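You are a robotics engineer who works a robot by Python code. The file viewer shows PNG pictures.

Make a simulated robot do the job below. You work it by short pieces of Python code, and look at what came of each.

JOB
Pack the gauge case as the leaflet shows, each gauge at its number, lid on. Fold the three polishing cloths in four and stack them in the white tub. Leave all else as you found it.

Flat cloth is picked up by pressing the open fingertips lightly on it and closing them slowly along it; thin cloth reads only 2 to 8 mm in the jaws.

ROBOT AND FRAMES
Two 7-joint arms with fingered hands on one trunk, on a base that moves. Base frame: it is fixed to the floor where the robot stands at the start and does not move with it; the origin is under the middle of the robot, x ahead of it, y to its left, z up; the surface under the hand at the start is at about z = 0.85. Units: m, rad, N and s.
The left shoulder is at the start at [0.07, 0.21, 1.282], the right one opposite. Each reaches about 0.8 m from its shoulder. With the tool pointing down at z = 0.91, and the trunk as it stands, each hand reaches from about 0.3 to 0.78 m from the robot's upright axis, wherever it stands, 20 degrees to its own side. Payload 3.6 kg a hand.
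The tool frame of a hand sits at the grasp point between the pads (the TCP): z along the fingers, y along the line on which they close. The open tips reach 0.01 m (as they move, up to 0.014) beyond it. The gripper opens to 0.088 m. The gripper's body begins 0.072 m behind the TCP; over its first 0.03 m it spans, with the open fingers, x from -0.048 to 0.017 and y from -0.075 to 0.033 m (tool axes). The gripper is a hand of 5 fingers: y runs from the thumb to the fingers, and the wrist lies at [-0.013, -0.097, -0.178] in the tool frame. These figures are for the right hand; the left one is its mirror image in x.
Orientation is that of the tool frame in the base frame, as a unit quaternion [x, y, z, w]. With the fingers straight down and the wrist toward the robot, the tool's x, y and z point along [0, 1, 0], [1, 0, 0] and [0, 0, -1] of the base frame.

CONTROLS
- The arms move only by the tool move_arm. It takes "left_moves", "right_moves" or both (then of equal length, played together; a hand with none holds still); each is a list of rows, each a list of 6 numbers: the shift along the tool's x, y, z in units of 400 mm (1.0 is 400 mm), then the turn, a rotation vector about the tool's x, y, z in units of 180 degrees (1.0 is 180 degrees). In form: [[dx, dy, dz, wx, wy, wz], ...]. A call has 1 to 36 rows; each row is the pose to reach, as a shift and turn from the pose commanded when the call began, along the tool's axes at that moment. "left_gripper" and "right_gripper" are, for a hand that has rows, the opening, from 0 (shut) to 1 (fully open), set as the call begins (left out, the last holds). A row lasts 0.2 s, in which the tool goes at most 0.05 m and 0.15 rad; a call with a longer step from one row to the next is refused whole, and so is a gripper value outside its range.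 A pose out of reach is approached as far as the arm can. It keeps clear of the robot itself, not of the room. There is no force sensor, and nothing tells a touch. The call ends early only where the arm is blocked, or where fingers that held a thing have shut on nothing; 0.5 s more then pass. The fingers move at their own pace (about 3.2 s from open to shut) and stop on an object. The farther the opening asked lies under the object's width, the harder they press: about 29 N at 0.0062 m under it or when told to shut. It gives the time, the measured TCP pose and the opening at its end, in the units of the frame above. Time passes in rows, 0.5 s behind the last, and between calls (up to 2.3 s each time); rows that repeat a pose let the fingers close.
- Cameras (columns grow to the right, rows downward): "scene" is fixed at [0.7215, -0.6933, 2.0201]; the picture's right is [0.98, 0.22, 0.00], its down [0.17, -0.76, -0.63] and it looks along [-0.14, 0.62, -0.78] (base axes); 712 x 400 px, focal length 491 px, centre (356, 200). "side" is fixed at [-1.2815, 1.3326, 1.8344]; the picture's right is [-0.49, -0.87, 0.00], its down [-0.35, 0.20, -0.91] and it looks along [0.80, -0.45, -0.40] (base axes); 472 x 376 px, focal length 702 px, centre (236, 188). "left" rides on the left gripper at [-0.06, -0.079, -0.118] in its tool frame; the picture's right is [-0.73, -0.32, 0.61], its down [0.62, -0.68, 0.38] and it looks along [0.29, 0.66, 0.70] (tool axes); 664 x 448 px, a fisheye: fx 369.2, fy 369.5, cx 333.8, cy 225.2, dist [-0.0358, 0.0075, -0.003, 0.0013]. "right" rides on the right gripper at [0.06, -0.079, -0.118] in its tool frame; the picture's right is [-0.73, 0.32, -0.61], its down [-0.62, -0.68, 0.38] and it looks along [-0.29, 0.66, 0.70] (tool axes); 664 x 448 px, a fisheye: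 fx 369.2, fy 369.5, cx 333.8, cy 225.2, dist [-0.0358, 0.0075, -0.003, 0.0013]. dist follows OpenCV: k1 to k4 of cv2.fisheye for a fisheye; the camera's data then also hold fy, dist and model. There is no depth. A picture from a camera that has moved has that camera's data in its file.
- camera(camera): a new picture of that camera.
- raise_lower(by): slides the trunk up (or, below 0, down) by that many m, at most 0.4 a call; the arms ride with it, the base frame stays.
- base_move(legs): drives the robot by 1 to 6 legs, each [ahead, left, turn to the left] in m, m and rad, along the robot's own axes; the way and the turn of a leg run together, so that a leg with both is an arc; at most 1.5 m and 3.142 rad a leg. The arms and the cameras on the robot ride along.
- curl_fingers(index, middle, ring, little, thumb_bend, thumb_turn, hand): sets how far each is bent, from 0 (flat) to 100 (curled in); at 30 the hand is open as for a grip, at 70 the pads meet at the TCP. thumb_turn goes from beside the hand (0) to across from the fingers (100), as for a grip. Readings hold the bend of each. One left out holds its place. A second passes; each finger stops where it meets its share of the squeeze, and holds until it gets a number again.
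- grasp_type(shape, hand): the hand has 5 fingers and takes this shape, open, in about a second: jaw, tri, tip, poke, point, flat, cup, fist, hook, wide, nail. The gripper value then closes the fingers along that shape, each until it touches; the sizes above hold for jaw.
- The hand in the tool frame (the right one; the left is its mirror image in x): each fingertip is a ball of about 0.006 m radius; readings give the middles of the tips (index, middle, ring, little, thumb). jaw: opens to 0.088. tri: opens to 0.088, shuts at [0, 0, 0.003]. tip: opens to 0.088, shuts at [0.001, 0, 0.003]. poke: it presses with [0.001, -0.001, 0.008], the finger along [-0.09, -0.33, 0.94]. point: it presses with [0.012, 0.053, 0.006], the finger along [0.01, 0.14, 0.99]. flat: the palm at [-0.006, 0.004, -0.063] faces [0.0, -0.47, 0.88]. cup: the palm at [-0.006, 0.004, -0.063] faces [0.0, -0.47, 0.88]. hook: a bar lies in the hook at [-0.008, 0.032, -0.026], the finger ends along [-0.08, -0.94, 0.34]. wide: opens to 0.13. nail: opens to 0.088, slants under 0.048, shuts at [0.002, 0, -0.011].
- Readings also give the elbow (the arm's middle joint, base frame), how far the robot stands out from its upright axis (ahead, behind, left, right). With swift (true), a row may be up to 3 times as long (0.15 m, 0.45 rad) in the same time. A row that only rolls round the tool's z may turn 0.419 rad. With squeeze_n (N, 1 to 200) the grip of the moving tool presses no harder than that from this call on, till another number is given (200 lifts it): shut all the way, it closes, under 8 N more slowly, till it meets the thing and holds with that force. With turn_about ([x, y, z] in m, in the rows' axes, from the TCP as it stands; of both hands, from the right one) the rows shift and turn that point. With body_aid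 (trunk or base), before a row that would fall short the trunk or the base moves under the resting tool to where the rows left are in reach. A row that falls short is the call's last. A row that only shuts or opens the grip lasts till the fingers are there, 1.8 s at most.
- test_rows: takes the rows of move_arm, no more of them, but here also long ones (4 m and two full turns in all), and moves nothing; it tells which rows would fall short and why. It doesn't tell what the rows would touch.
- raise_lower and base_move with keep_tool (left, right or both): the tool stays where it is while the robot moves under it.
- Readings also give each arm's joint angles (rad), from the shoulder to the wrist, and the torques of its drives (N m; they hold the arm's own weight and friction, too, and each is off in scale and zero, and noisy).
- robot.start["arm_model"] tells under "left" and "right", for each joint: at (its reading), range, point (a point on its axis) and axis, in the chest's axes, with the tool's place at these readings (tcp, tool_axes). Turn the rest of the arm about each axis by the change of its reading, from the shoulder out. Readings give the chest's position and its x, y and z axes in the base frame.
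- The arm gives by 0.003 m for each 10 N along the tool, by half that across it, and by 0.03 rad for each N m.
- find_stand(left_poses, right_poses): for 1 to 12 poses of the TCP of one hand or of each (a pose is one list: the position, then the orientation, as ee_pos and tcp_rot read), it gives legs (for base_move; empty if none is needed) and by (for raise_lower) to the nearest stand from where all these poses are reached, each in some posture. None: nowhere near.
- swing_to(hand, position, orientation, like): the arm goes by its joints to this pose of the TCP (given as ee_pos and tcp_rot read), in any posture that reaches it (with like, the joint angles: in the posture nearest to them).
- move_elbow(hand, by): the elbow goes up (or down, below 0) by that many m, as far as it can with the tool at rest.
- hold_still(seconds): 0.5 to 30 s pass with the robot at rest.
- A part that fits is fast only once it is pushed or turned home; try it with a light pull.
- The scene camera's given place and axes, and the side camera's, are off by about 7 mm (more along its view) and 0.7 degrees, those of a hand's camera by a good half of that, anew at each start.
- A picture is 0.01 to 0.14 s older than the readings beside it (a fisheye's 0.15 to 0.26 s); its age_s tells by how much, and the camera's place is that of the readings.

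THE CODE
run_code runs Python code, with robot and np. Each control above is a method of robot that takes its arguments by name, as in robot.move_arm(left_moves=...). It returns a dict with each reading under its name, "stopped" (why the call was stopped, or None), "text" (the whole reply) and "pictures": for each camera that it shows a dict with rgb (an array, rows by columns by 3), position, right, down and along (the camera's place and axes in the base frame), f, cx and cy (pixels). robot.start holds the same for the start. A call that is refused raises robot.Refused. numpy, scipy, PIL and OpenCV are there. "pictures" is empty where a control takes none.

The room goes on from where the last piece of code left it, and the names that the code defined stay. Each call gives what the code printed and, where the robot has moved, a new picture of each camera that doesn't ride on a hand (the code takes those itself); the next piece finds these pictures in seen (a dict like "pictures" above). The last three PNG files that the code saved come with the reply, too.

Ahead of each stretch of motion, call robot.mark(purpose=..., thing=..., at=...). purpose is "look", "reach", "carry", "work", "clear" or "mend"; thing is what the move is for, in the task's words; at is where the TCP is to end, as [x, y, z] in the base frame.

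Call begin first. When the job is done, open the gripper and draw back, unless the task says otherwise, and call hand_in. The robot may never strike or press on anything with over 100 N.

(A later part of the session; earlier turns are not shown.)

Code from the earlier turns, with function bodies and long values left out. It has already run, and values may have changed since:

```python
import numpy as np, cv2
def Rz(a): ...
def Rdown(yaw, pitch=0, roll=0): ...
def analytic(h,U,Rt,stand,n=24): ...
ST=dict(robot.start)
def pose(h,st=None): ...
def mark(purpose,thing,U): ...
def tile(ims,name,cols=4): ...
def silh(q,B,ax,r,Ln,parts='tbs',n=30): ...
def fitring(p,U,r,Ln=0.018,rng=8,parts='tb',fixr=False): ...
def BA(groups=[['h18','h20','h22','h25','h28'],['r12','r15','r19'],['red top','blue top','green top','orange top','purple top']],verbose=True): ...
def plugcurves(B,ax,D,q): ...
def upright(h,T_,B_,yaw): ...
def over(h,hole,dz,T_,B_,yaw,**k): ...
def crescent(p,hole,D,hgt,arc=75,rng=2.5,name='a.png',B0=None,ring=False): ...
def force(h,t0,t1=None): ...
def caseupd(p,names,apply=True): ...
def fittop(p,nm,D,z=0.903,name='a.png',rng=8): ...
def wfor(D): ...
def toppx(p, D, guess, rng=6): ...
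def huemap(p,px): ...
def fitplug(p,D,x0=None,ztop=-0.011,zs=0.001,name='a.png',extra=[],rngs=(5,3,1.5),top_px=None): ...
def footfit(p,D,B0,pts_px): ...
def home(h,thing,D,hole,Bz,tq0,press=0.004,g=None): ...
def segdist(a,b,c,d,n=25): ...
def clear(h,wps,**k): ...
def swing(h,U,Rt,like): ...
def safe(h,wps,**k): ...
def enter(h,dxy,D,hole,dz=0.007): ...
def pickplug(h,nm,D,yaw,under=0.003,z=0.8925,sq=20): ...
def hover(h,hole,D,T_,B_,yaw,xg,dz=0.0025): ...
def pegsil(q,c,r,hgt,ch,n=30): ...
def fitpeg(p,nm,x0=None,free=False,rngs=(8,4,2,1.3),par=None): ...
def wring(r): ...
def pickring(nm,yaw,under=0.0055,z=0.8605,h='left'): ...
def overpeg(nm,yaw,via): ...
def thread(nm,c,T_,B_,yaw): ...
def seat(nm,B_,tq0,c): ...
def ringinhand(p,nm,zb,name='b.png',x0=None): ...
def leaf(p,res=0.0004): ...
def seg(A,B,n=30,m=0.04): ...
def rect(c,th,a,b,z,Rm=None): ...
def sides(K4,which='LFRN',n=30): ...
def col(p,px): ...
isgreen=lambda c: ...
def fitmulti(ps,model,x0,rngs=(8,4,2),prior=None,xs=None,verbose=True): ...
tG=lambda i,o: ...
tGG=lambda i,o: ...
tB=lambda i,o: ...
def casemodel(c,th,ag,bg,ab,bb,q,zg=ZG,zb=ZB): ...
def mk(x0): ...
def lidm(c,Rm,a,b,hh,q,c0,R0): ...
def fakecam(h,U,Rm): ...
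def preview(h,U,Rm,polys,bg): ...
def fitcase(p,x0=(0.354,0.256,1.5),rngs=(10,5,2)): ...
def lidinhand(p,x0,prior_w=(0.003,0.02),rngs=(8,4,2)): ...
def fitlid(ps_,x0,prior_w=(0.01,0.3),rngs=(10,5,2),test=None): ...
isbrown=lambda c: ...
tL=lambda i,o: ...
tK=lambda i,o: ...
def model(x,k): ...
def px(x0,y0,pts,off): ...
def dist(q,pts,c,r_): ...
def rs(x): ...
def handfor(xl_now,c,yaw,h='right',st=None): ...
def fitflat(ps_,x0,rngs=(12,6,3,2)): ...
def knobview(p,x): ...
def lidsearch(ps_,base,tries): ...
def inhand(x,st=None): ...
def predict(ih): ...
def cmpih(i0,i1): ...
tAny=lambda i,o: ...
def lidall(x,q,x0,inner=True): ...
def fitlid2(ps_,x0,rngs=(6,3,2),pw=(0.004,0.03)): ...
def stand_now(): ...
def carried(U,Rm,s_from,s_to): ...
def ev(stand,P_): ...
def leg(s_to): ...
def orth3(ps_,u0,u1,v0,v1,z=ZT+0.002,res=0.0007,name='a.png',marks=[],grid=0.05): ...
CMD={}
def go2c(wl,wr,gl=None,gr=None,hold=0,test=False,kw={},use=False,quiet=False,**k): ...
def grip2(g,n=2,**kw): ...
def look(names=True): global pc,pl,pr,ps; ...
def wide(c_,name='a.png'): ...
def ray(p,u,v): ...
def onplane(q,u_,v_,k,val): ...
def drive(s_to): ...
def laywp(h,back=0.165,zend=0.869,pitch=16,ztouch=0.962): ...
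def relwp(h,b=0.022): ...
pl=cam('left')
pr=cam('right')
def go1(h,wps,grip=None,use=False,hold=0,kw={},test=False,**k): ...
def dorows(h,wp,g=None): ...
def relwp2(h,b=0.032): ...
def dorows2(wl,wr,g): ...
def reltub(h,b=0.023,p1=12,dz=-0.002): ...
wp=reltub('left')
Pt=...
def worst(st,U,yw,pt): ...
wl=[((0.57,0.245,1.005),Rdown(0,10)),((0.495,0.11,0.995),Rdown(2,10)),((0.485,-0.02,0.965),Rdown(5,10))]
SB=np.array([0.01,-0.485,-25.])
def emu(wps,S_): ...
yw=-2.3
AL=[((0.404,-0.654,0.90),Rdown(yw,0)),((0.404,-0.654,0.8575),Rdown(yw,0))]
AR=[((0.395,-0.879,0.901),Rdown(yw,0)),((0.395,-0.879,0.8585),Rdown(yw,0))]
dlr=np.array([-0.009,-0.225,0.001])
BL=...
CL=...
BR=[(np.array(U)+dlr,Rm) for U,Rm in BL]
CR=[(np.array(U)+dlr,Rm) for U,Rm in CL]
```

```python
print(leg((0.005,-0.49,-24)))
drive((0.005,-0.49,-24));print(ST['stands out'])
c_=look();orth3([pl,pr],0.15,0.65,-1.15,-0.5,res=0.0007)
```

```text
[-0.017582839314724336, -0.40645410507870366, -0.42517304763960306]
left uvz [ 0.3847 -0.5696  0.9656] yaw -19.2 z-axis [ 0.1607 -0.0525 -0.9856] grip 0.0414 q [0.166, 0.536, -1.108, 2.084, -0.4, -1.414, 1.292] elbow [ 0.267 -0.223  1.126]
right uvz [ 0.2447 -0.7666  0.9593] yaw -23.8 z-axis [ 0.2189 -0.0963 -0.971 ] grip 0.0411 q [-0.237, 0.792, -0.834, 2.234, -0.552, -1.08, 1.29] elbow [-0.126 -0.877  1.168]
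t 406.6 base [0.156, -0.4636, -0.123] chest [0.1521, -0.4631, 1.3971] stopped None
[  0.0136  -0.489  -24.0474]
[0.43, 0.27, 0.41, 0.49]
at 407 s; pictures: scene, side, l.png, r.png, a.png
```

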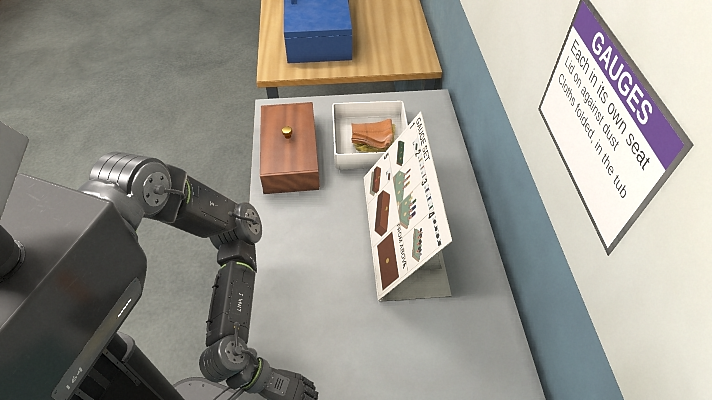

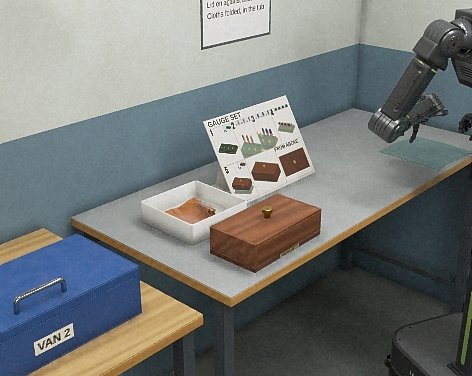

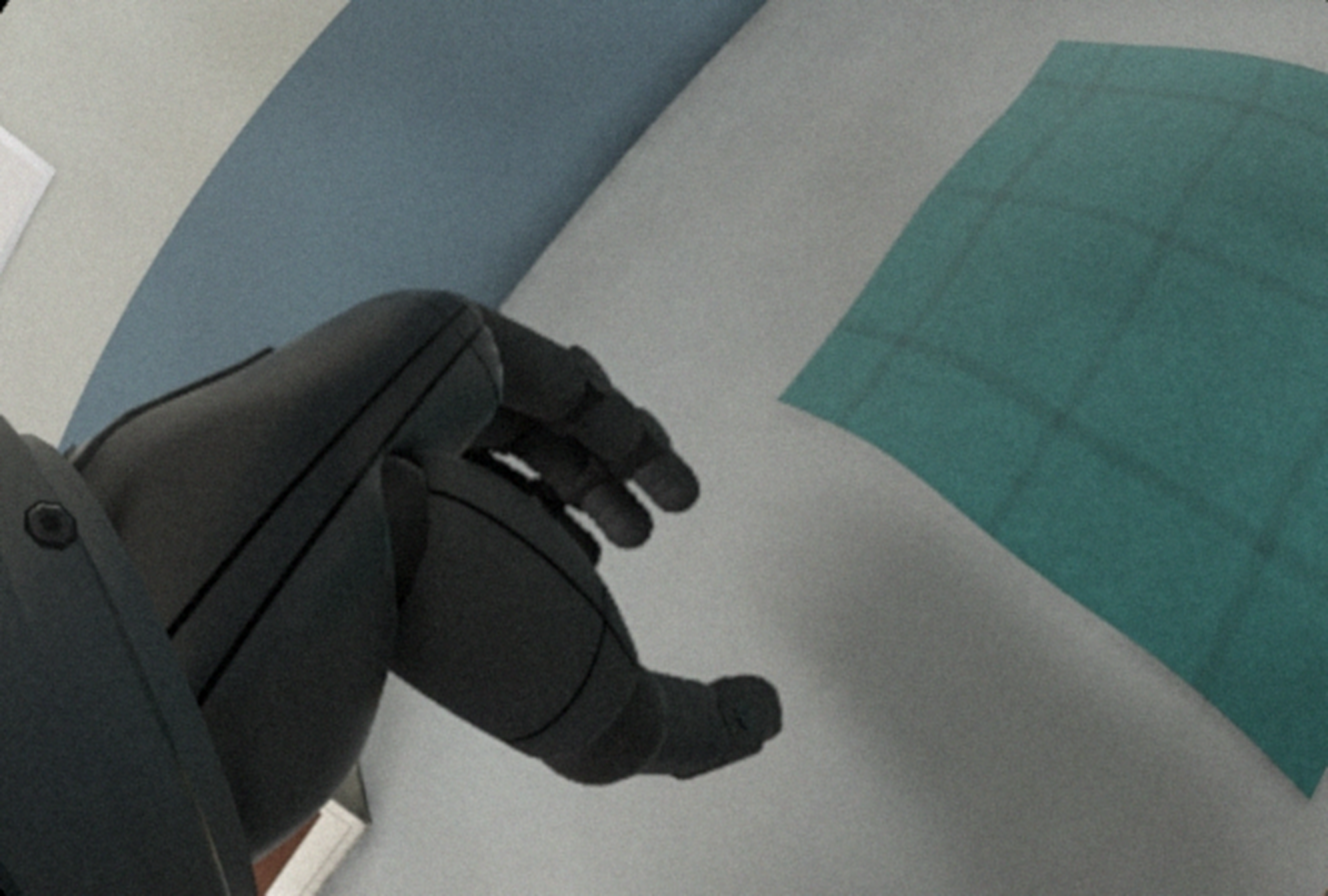

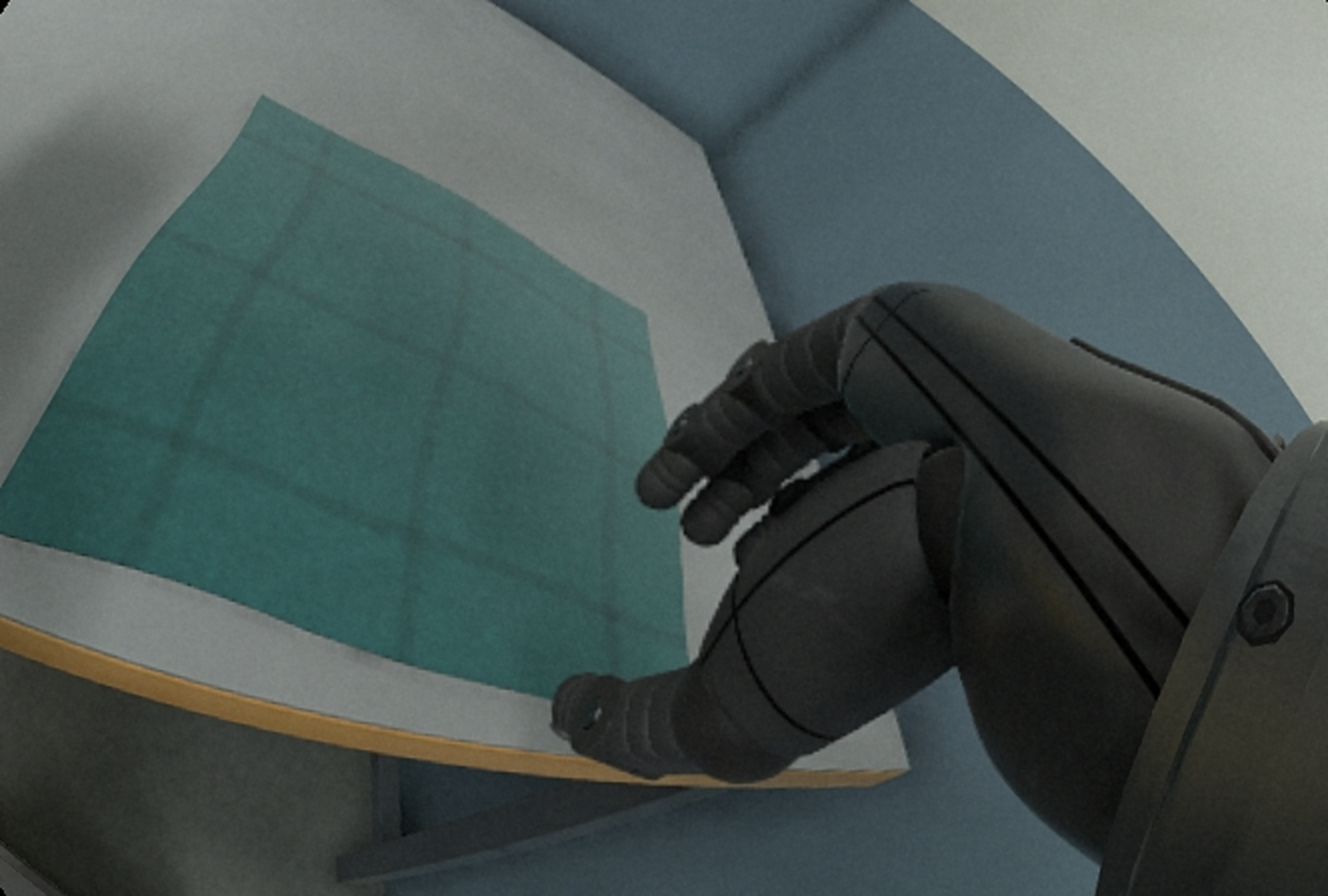

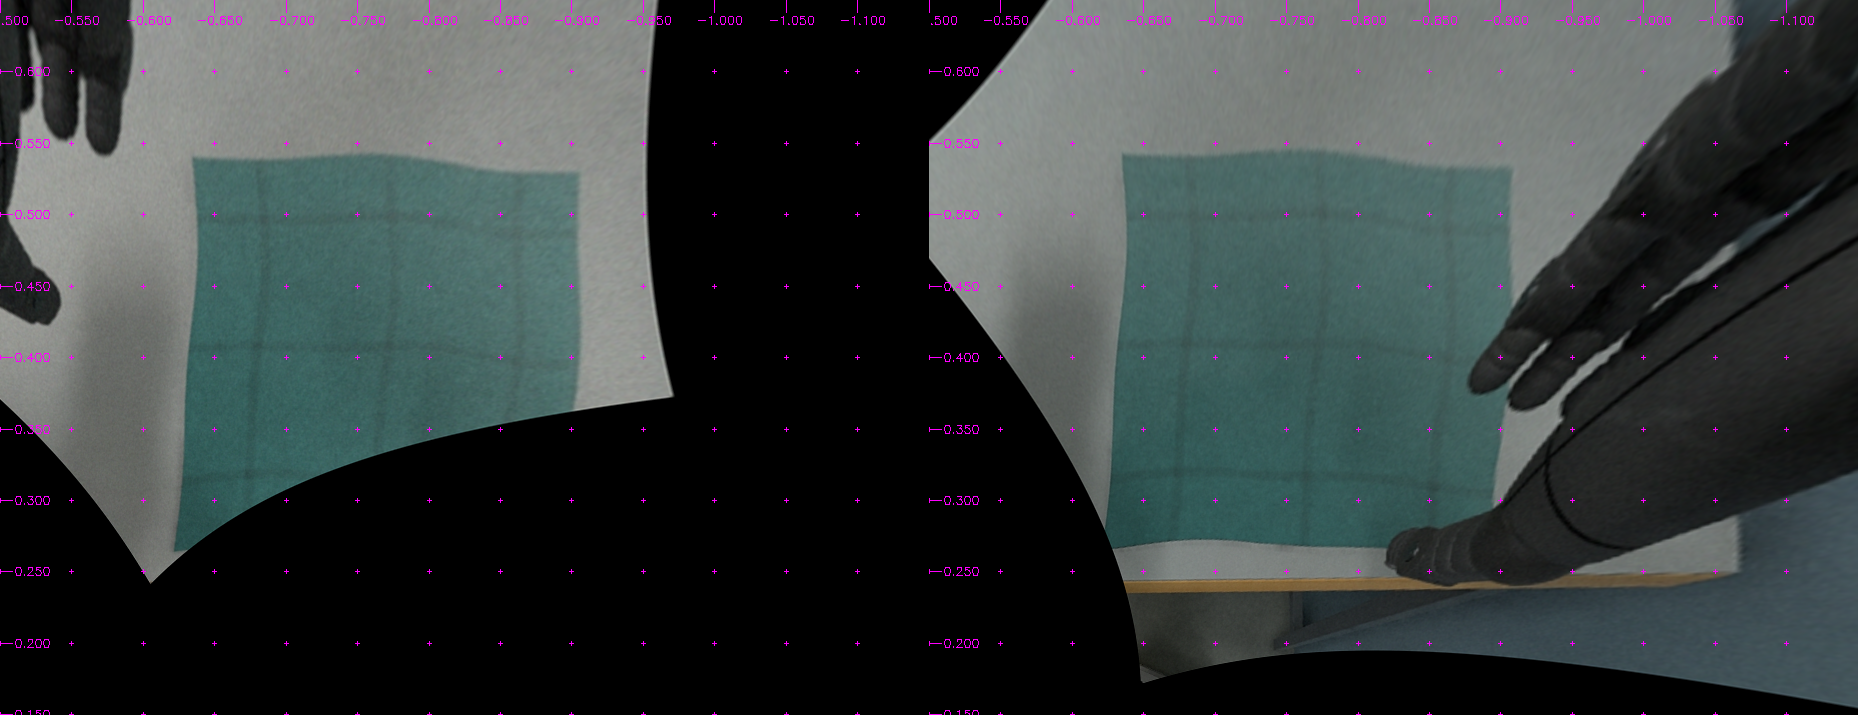

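```python
yw=-2.6
AL=[((0.4045,-0.657,0.895),Rdown(yw,0)),((0.4045,-0.657,0.8572),Rdown(yw,0))]
AR=[((0.394,-0.881,0.896),Rdown(yw,0)),((0.394,-0.881,0.8582),Rdown(yw,0))]
go2c(AL,AR,rad=0.025,vend=(0.005,0.015),hold=1);print(ST['stands out'])
c_=look();orth3([pl,pr],0.22,0.60,-0.98,-0.56,res=0.0005)
```

```text
left uvz [ 0.4049 -0.6574  0.8601] yaw -2.6 z-axis [ 0.0039 -0.0021 -1.    ] grip 0.0417 q [0.183, 0.021, -0.885, 1.358, -0.482, -1.276, 1.365] elbow [ 0.22  -0.366  1.099]
right uvz [ 0.3945 -0.8808  0.8603] yaw -2.7 z-axis [ 0.0021  0.0039 -1.    ] grip 0.0414 q [0.511, 0.679, -1.115, 1.326, 0.543, -0.511, 0.478] elbow [ 0.042 -0.919  1.181]
t 409.3 base [0.156, -0.4636, -0.123] chest [0.1522, -0.4629, 1.3978] stopped None
lag mm {'left': array([ 0.4, -0.4,  2.9]), 'right': array([0.5, 0.2, 2.1])}
[0.57, 0.27, 0.28, 0.46]
at 409 s; pictures: scene, side, l.png, r.png, a.png
```

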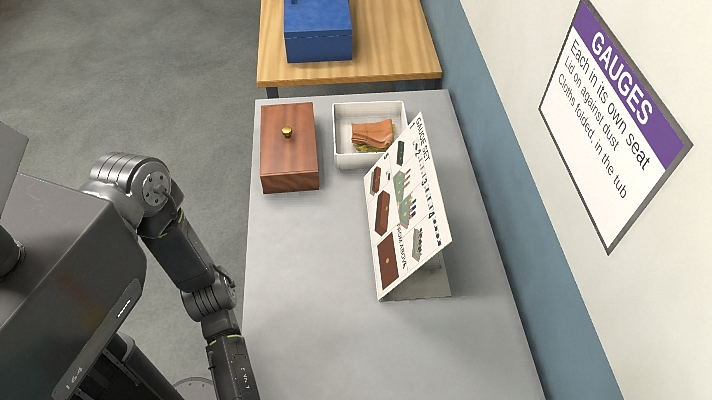

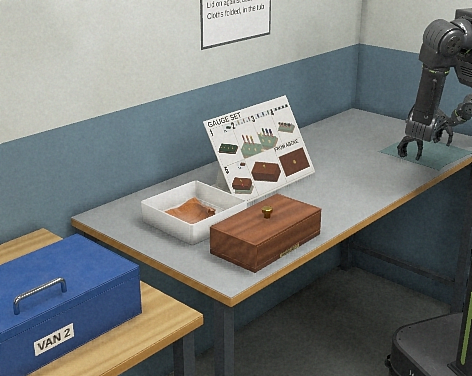

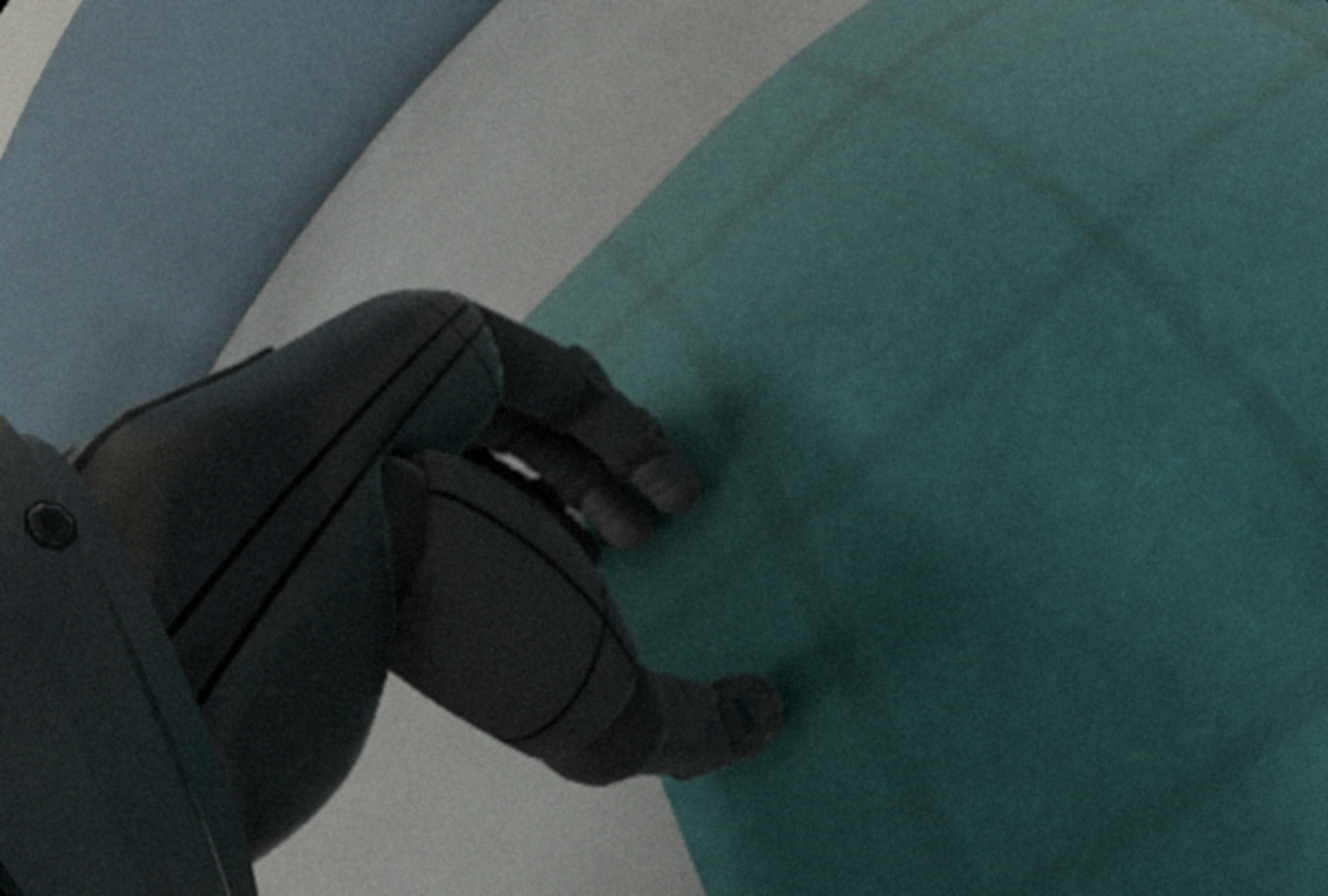

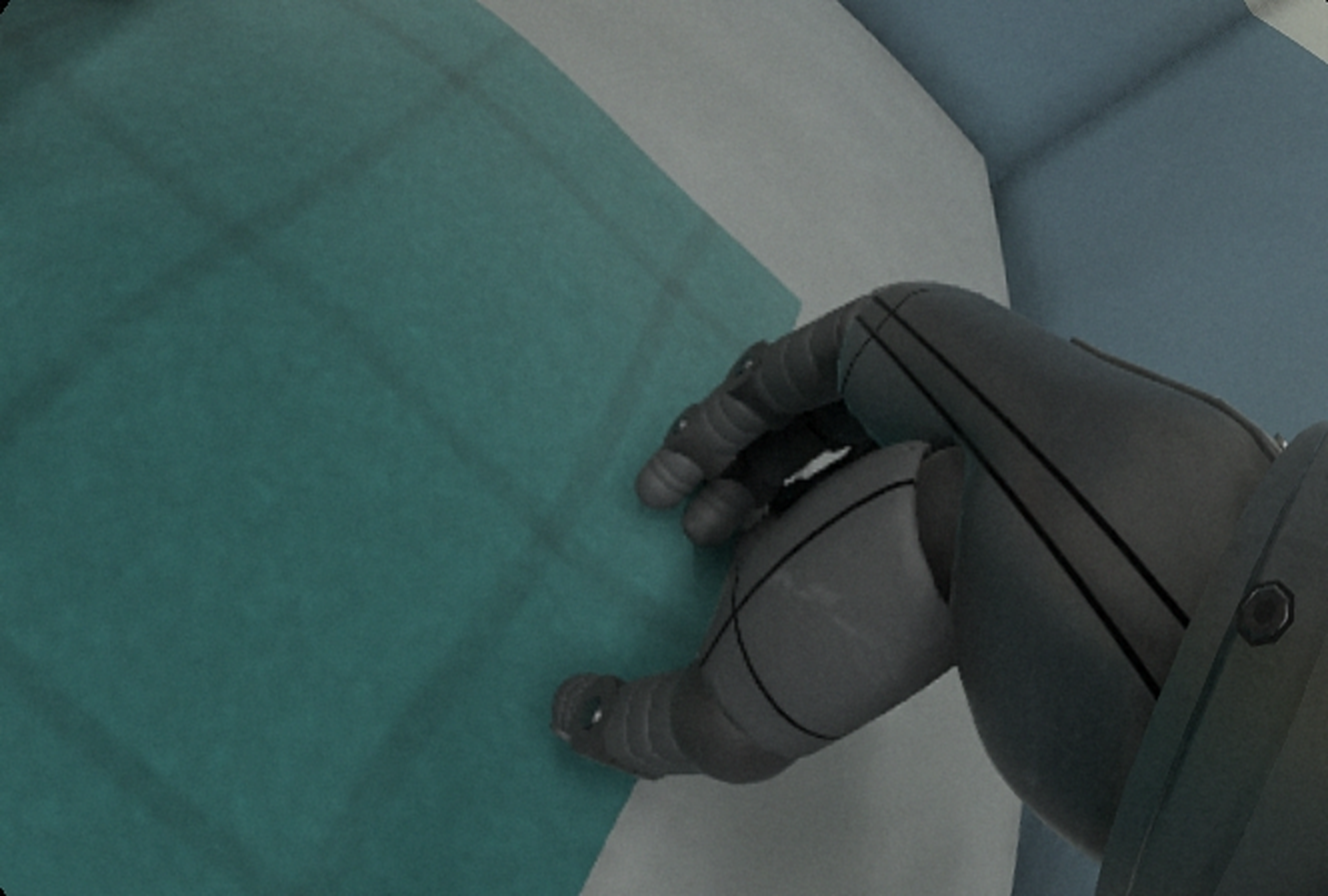

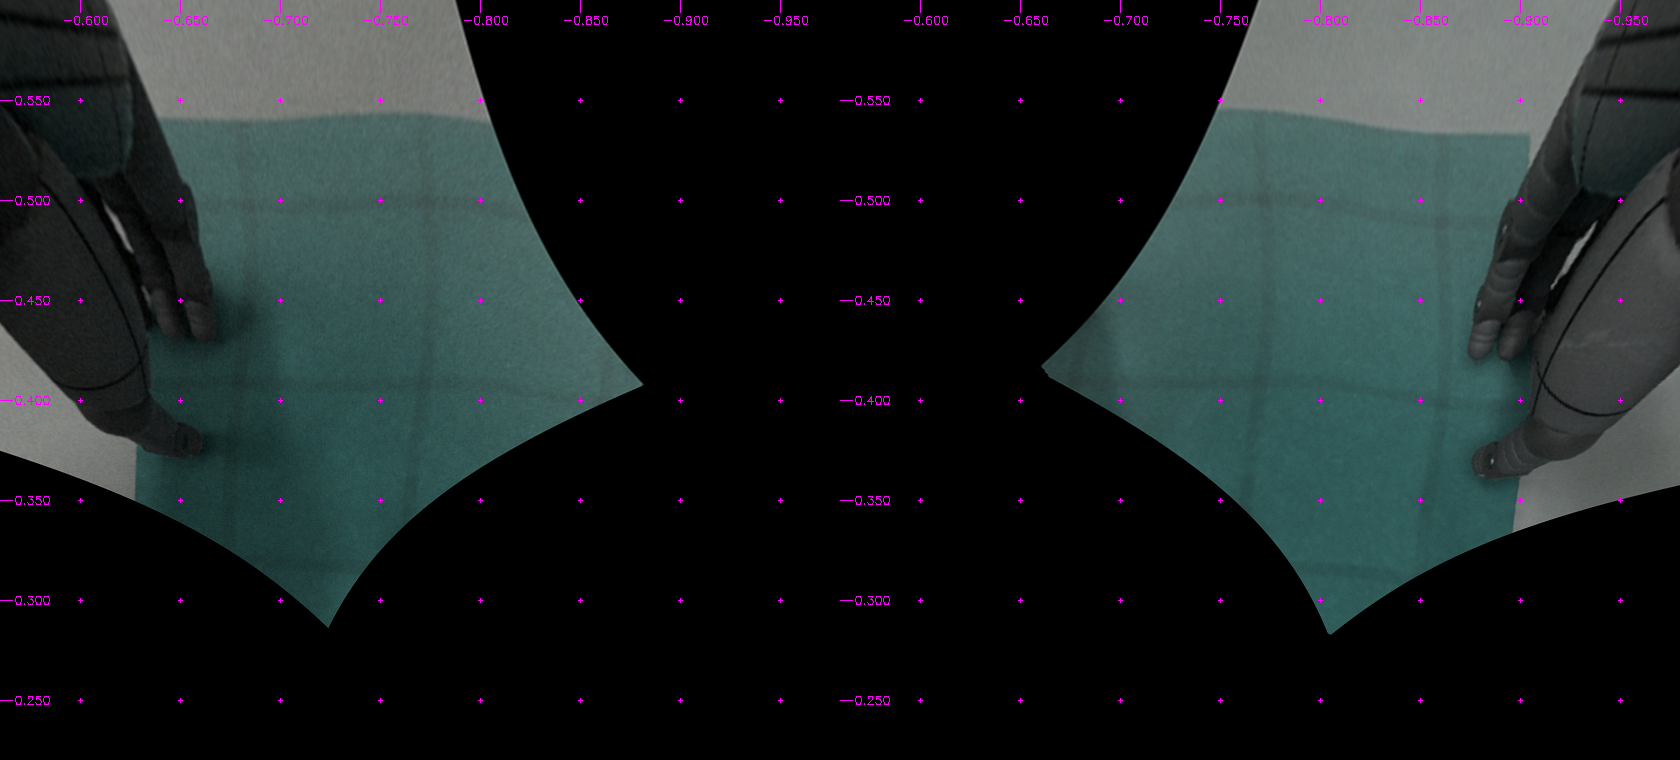

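```python
mark('work','teal polishing cloth',(0.405,-0.452,0.869))
grip2(0)
dlr=CMD['right'][0]-CMD['left'][0]
BL=[((0.4045,-0.657,0.90),Rdown(yw,5)),((0.41,-0.645,0.97),Rdown(yw,15)),((0.49,-0.55,1.0),Rdown(yw,15)),((0.595,-0.47,0.992),Rdown(yw,14))]
BR=[(np.array(U)+dlr,Rm) for U,Rm in BL]
go2c(BL,BR,use=True,test=True,v=0.022,hold=1)
c_=look()
```

```text
left uvz [ 0.4043 -0.6579  0.8611] yaw -2.6 z-axis [-0.001  -0.0056 -1.    ] grip 0.0 q [0.185, 0.021, -0.883, 1.36, -0.476, -1.276, 1.363] elbow [ 0.22  -0.366  1.099]
right uvz [ 0.394  -0.8797  0.8608] yaw -2.7 z-axis [ 0.001   0.0056 -1.    ] grip 0.0 q [0.515, 0.679, -1.119, 1.326, 0.552, -0.515, 0.475] elbow [ 0.043 -0.919  1.182]
t 412.3 base [0.1559, -0.4636, -0.123] chest [0.1511, -0.4624, 1.3975] stopped None
left [[-0.0055, 0.0037, 0.0034], [0.0104, 0.0009, 0.0021], [0.0227, -0.0008, 0.0], [0.0003, -0.007, 0.0029]]
right [[0.0045, 0.0029, 0.004], [-0.0095, 0.0031, 0.0039], [-0.023, -0.0022, 0.0], [-0.0013, -0.0069, 0.0027]]
18 every row is in reach
at 413 s; pictures: scene, side, l.png, r.png
```

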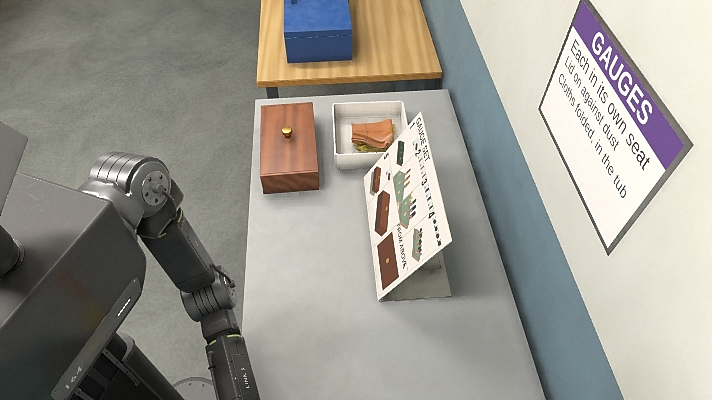

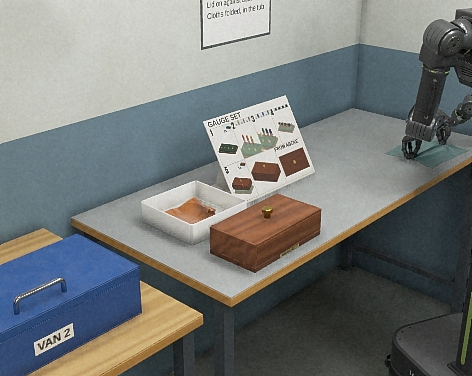

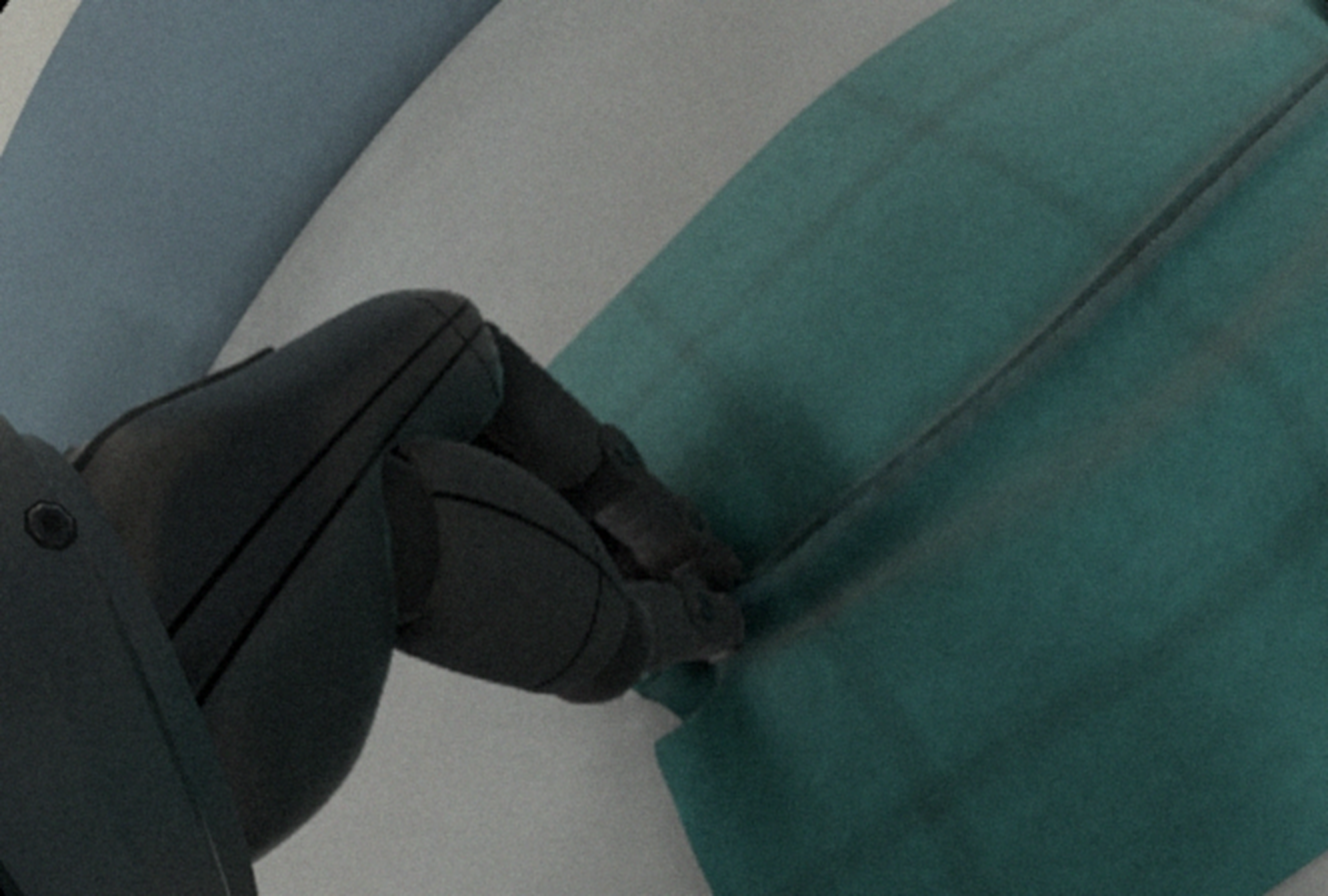

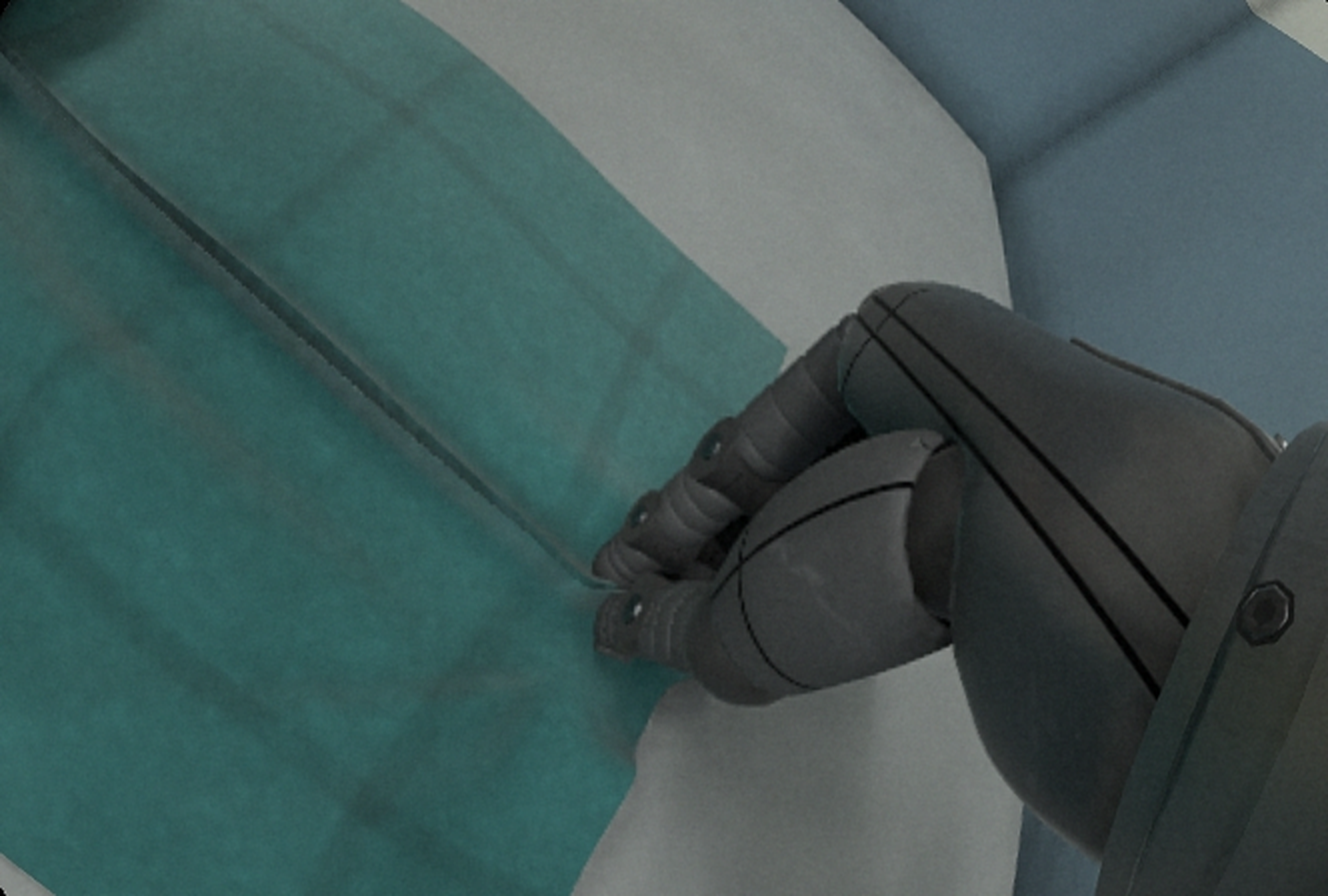

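```python
go2c(BL,BR,use=True,v=0.022,hold=1);print(ST['stands out'])
c_=look();wide(np.array([0.59,-0.55,0.92]))
```

```text
left uvz [ 0.5961 -0.4683  0.992 ] yaw -2.7 z-axis [ 0.2423 -0.0165 -0.9701] grip 0.0 q [0.07, 0.356, -0.291, 1.826, -0.25, -1.114, 0.82] elbow [ 0.243 -0.251  1.109]
right uvz [ 0.5853 -0.6921  0.9929] yaw -2.8 z-axis [ 0.2426 -0.0139 -0.97  ] grip 0.0 q [0.693, 0.124, -1.011, 1.229, 0.103, -0.796, 0.703] elbow [ 0.173 -0.804  1.17 ]
t 416.7 base [0.1559, -0.4636, -0.123] chest [0.1548, -0.4609, 1.3971] stopped None
lag mm {'left': array([1.1, 1.7, 0. ]), 'right': array([ 0.8,  1.9, -0.1])}
[0.64, 0.27, 0.38, 0.3]
at 417 s; pictures: scene, side, l.png, r.png, a.png
```

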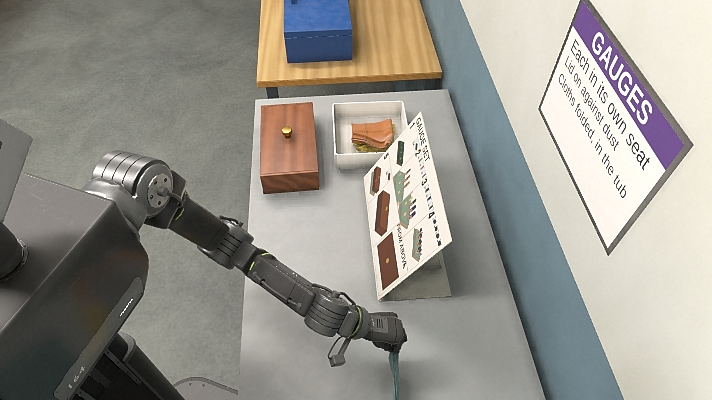

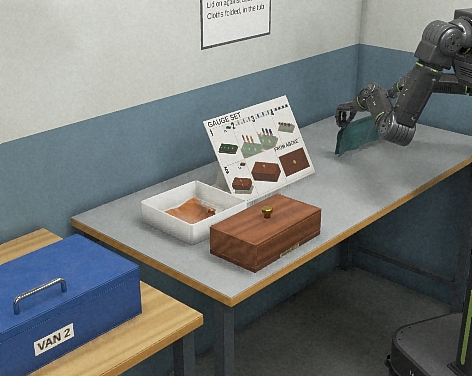

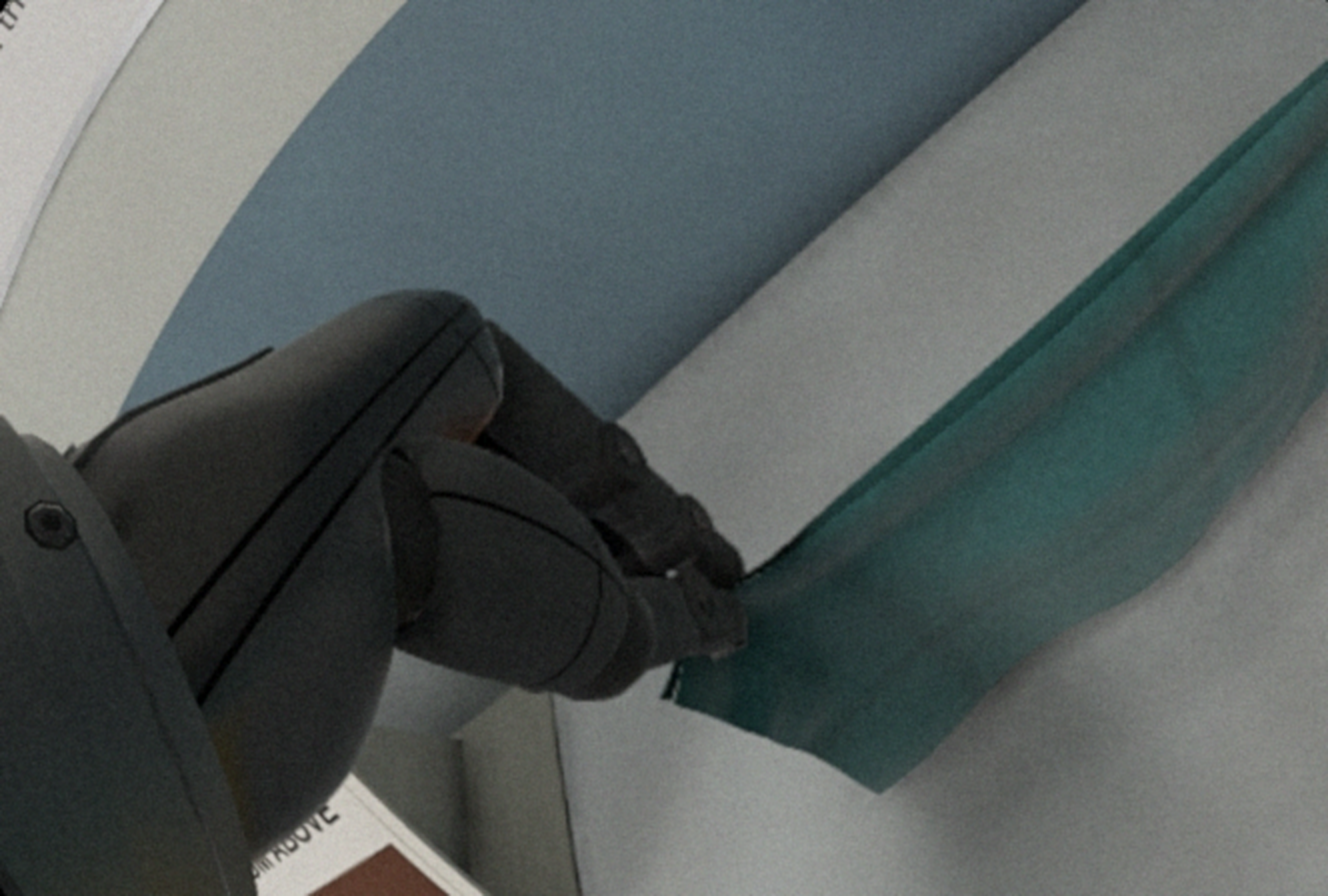

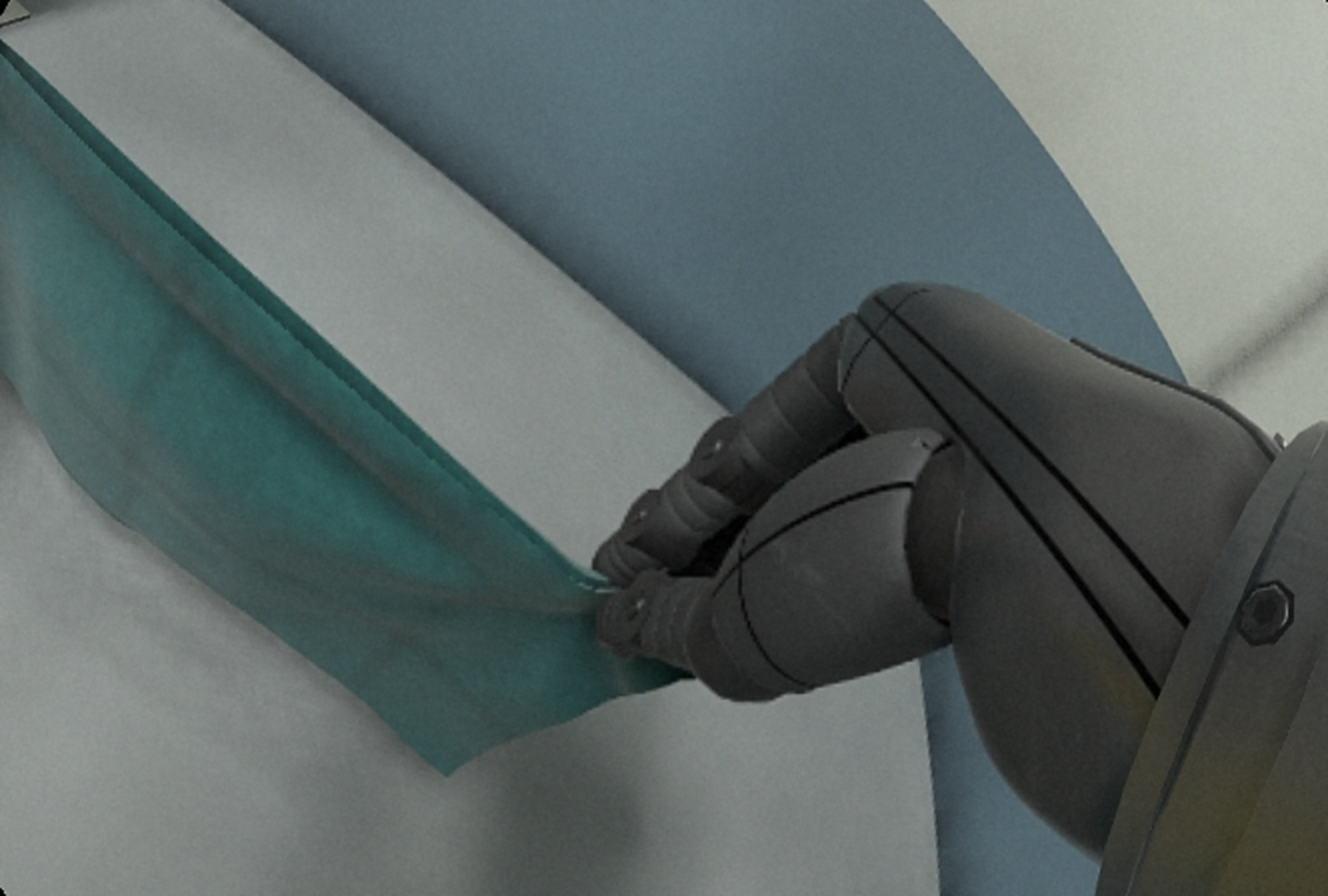

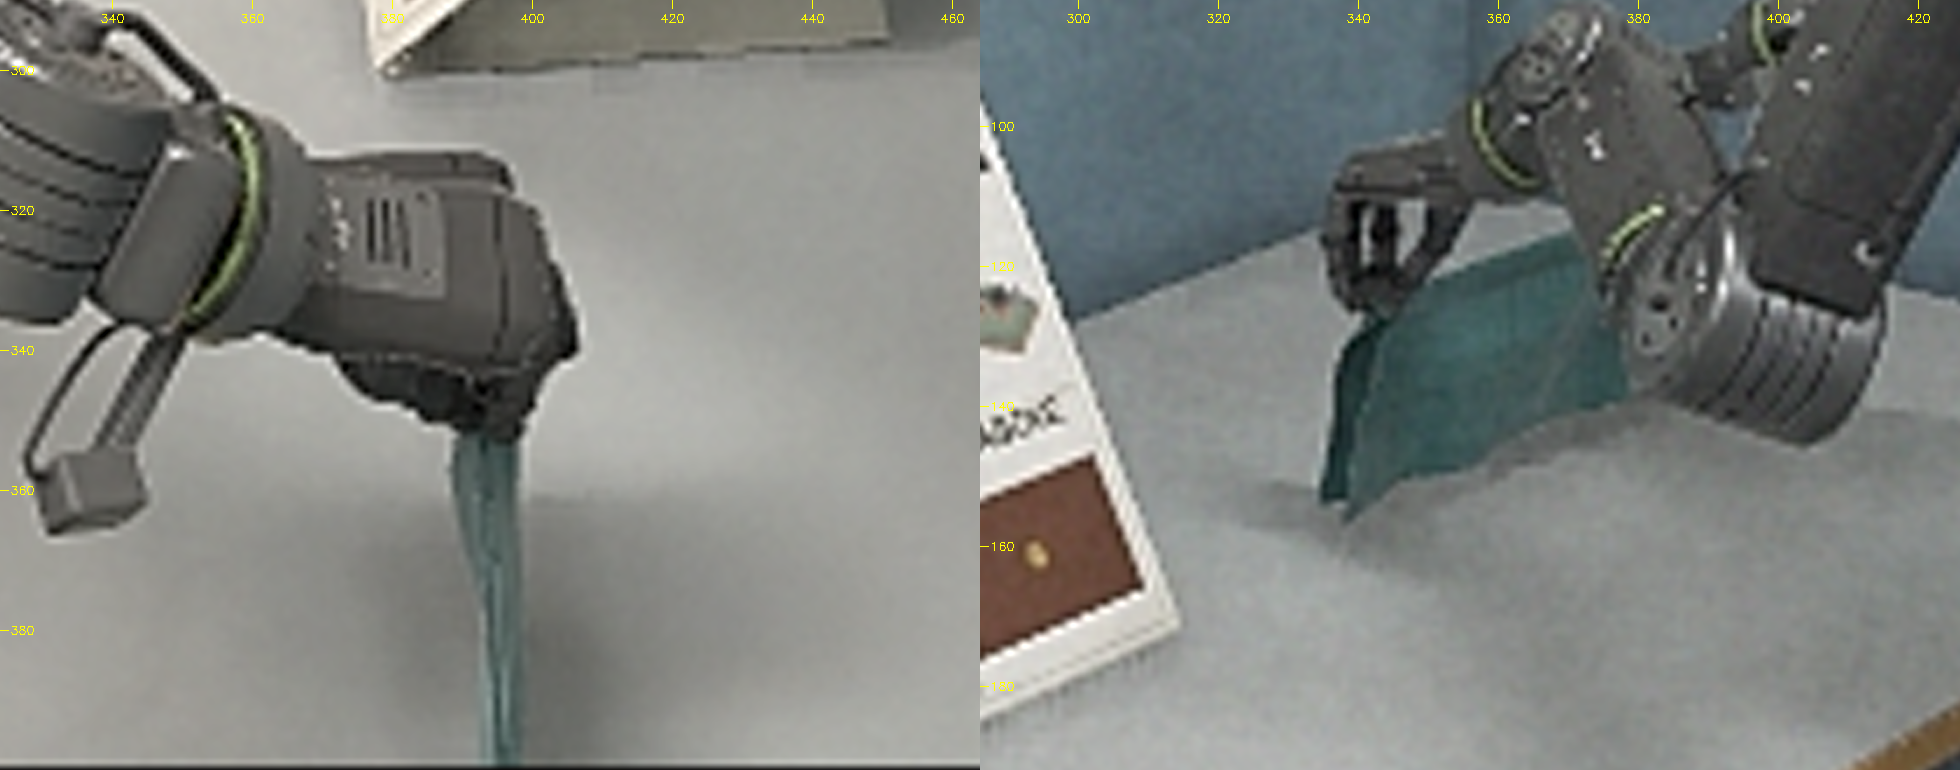

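```python
wl=laywp('left',back=0.19,ztouch=0.967,pitch=18);wr=laywp('right',back=0.19,ztouch=0.967,pitch=18)
print(wl[-1][0],wr[-1][0]);mark('work','teal polishing cloth',wl[-1][0])
go2c(wl,wr,use=True,v=0.016,rad=0.02)
c_=look();wide(np.array([0.46,-0.55,0.88]))
```

```text
[ 0.4052 -0.4614  0.869 ] [ 0.3947 -0.6854  0.87  ]
left uvz [ 0.405  -0.4611  0.8694] yaw -2.6 z-axis [ 0.3046 -0.0172 -0.9523] grip 0.0 q [-0.44, 0.222, -0.422, 1.799, -0.962, -0.829, 1.354] elbow [ 0.086 -0.228  1.113]
right uvz [ 0.3944 -0.6841  0.8697] yaw -2.7 z-axis [ 0.3063 -0.0163 -0.9518] grip 0.0 q [0.087, 0.354, -0.916, 1.56, -0.487, -0.586, 0.988] elbow [-0.007 -0.801  1.104]
t 420.7 base [0.1559, -0.4636, -0.123] chest [0.152, -0.4616, 1.397] stopped None
lag mm {'left': array([-0.2,  0.3,  0.4]), 'right': array([-0.3,  1.3, -0.3])}
at 421 s; pictures: scene, side, l.png, r.png, a.png
```

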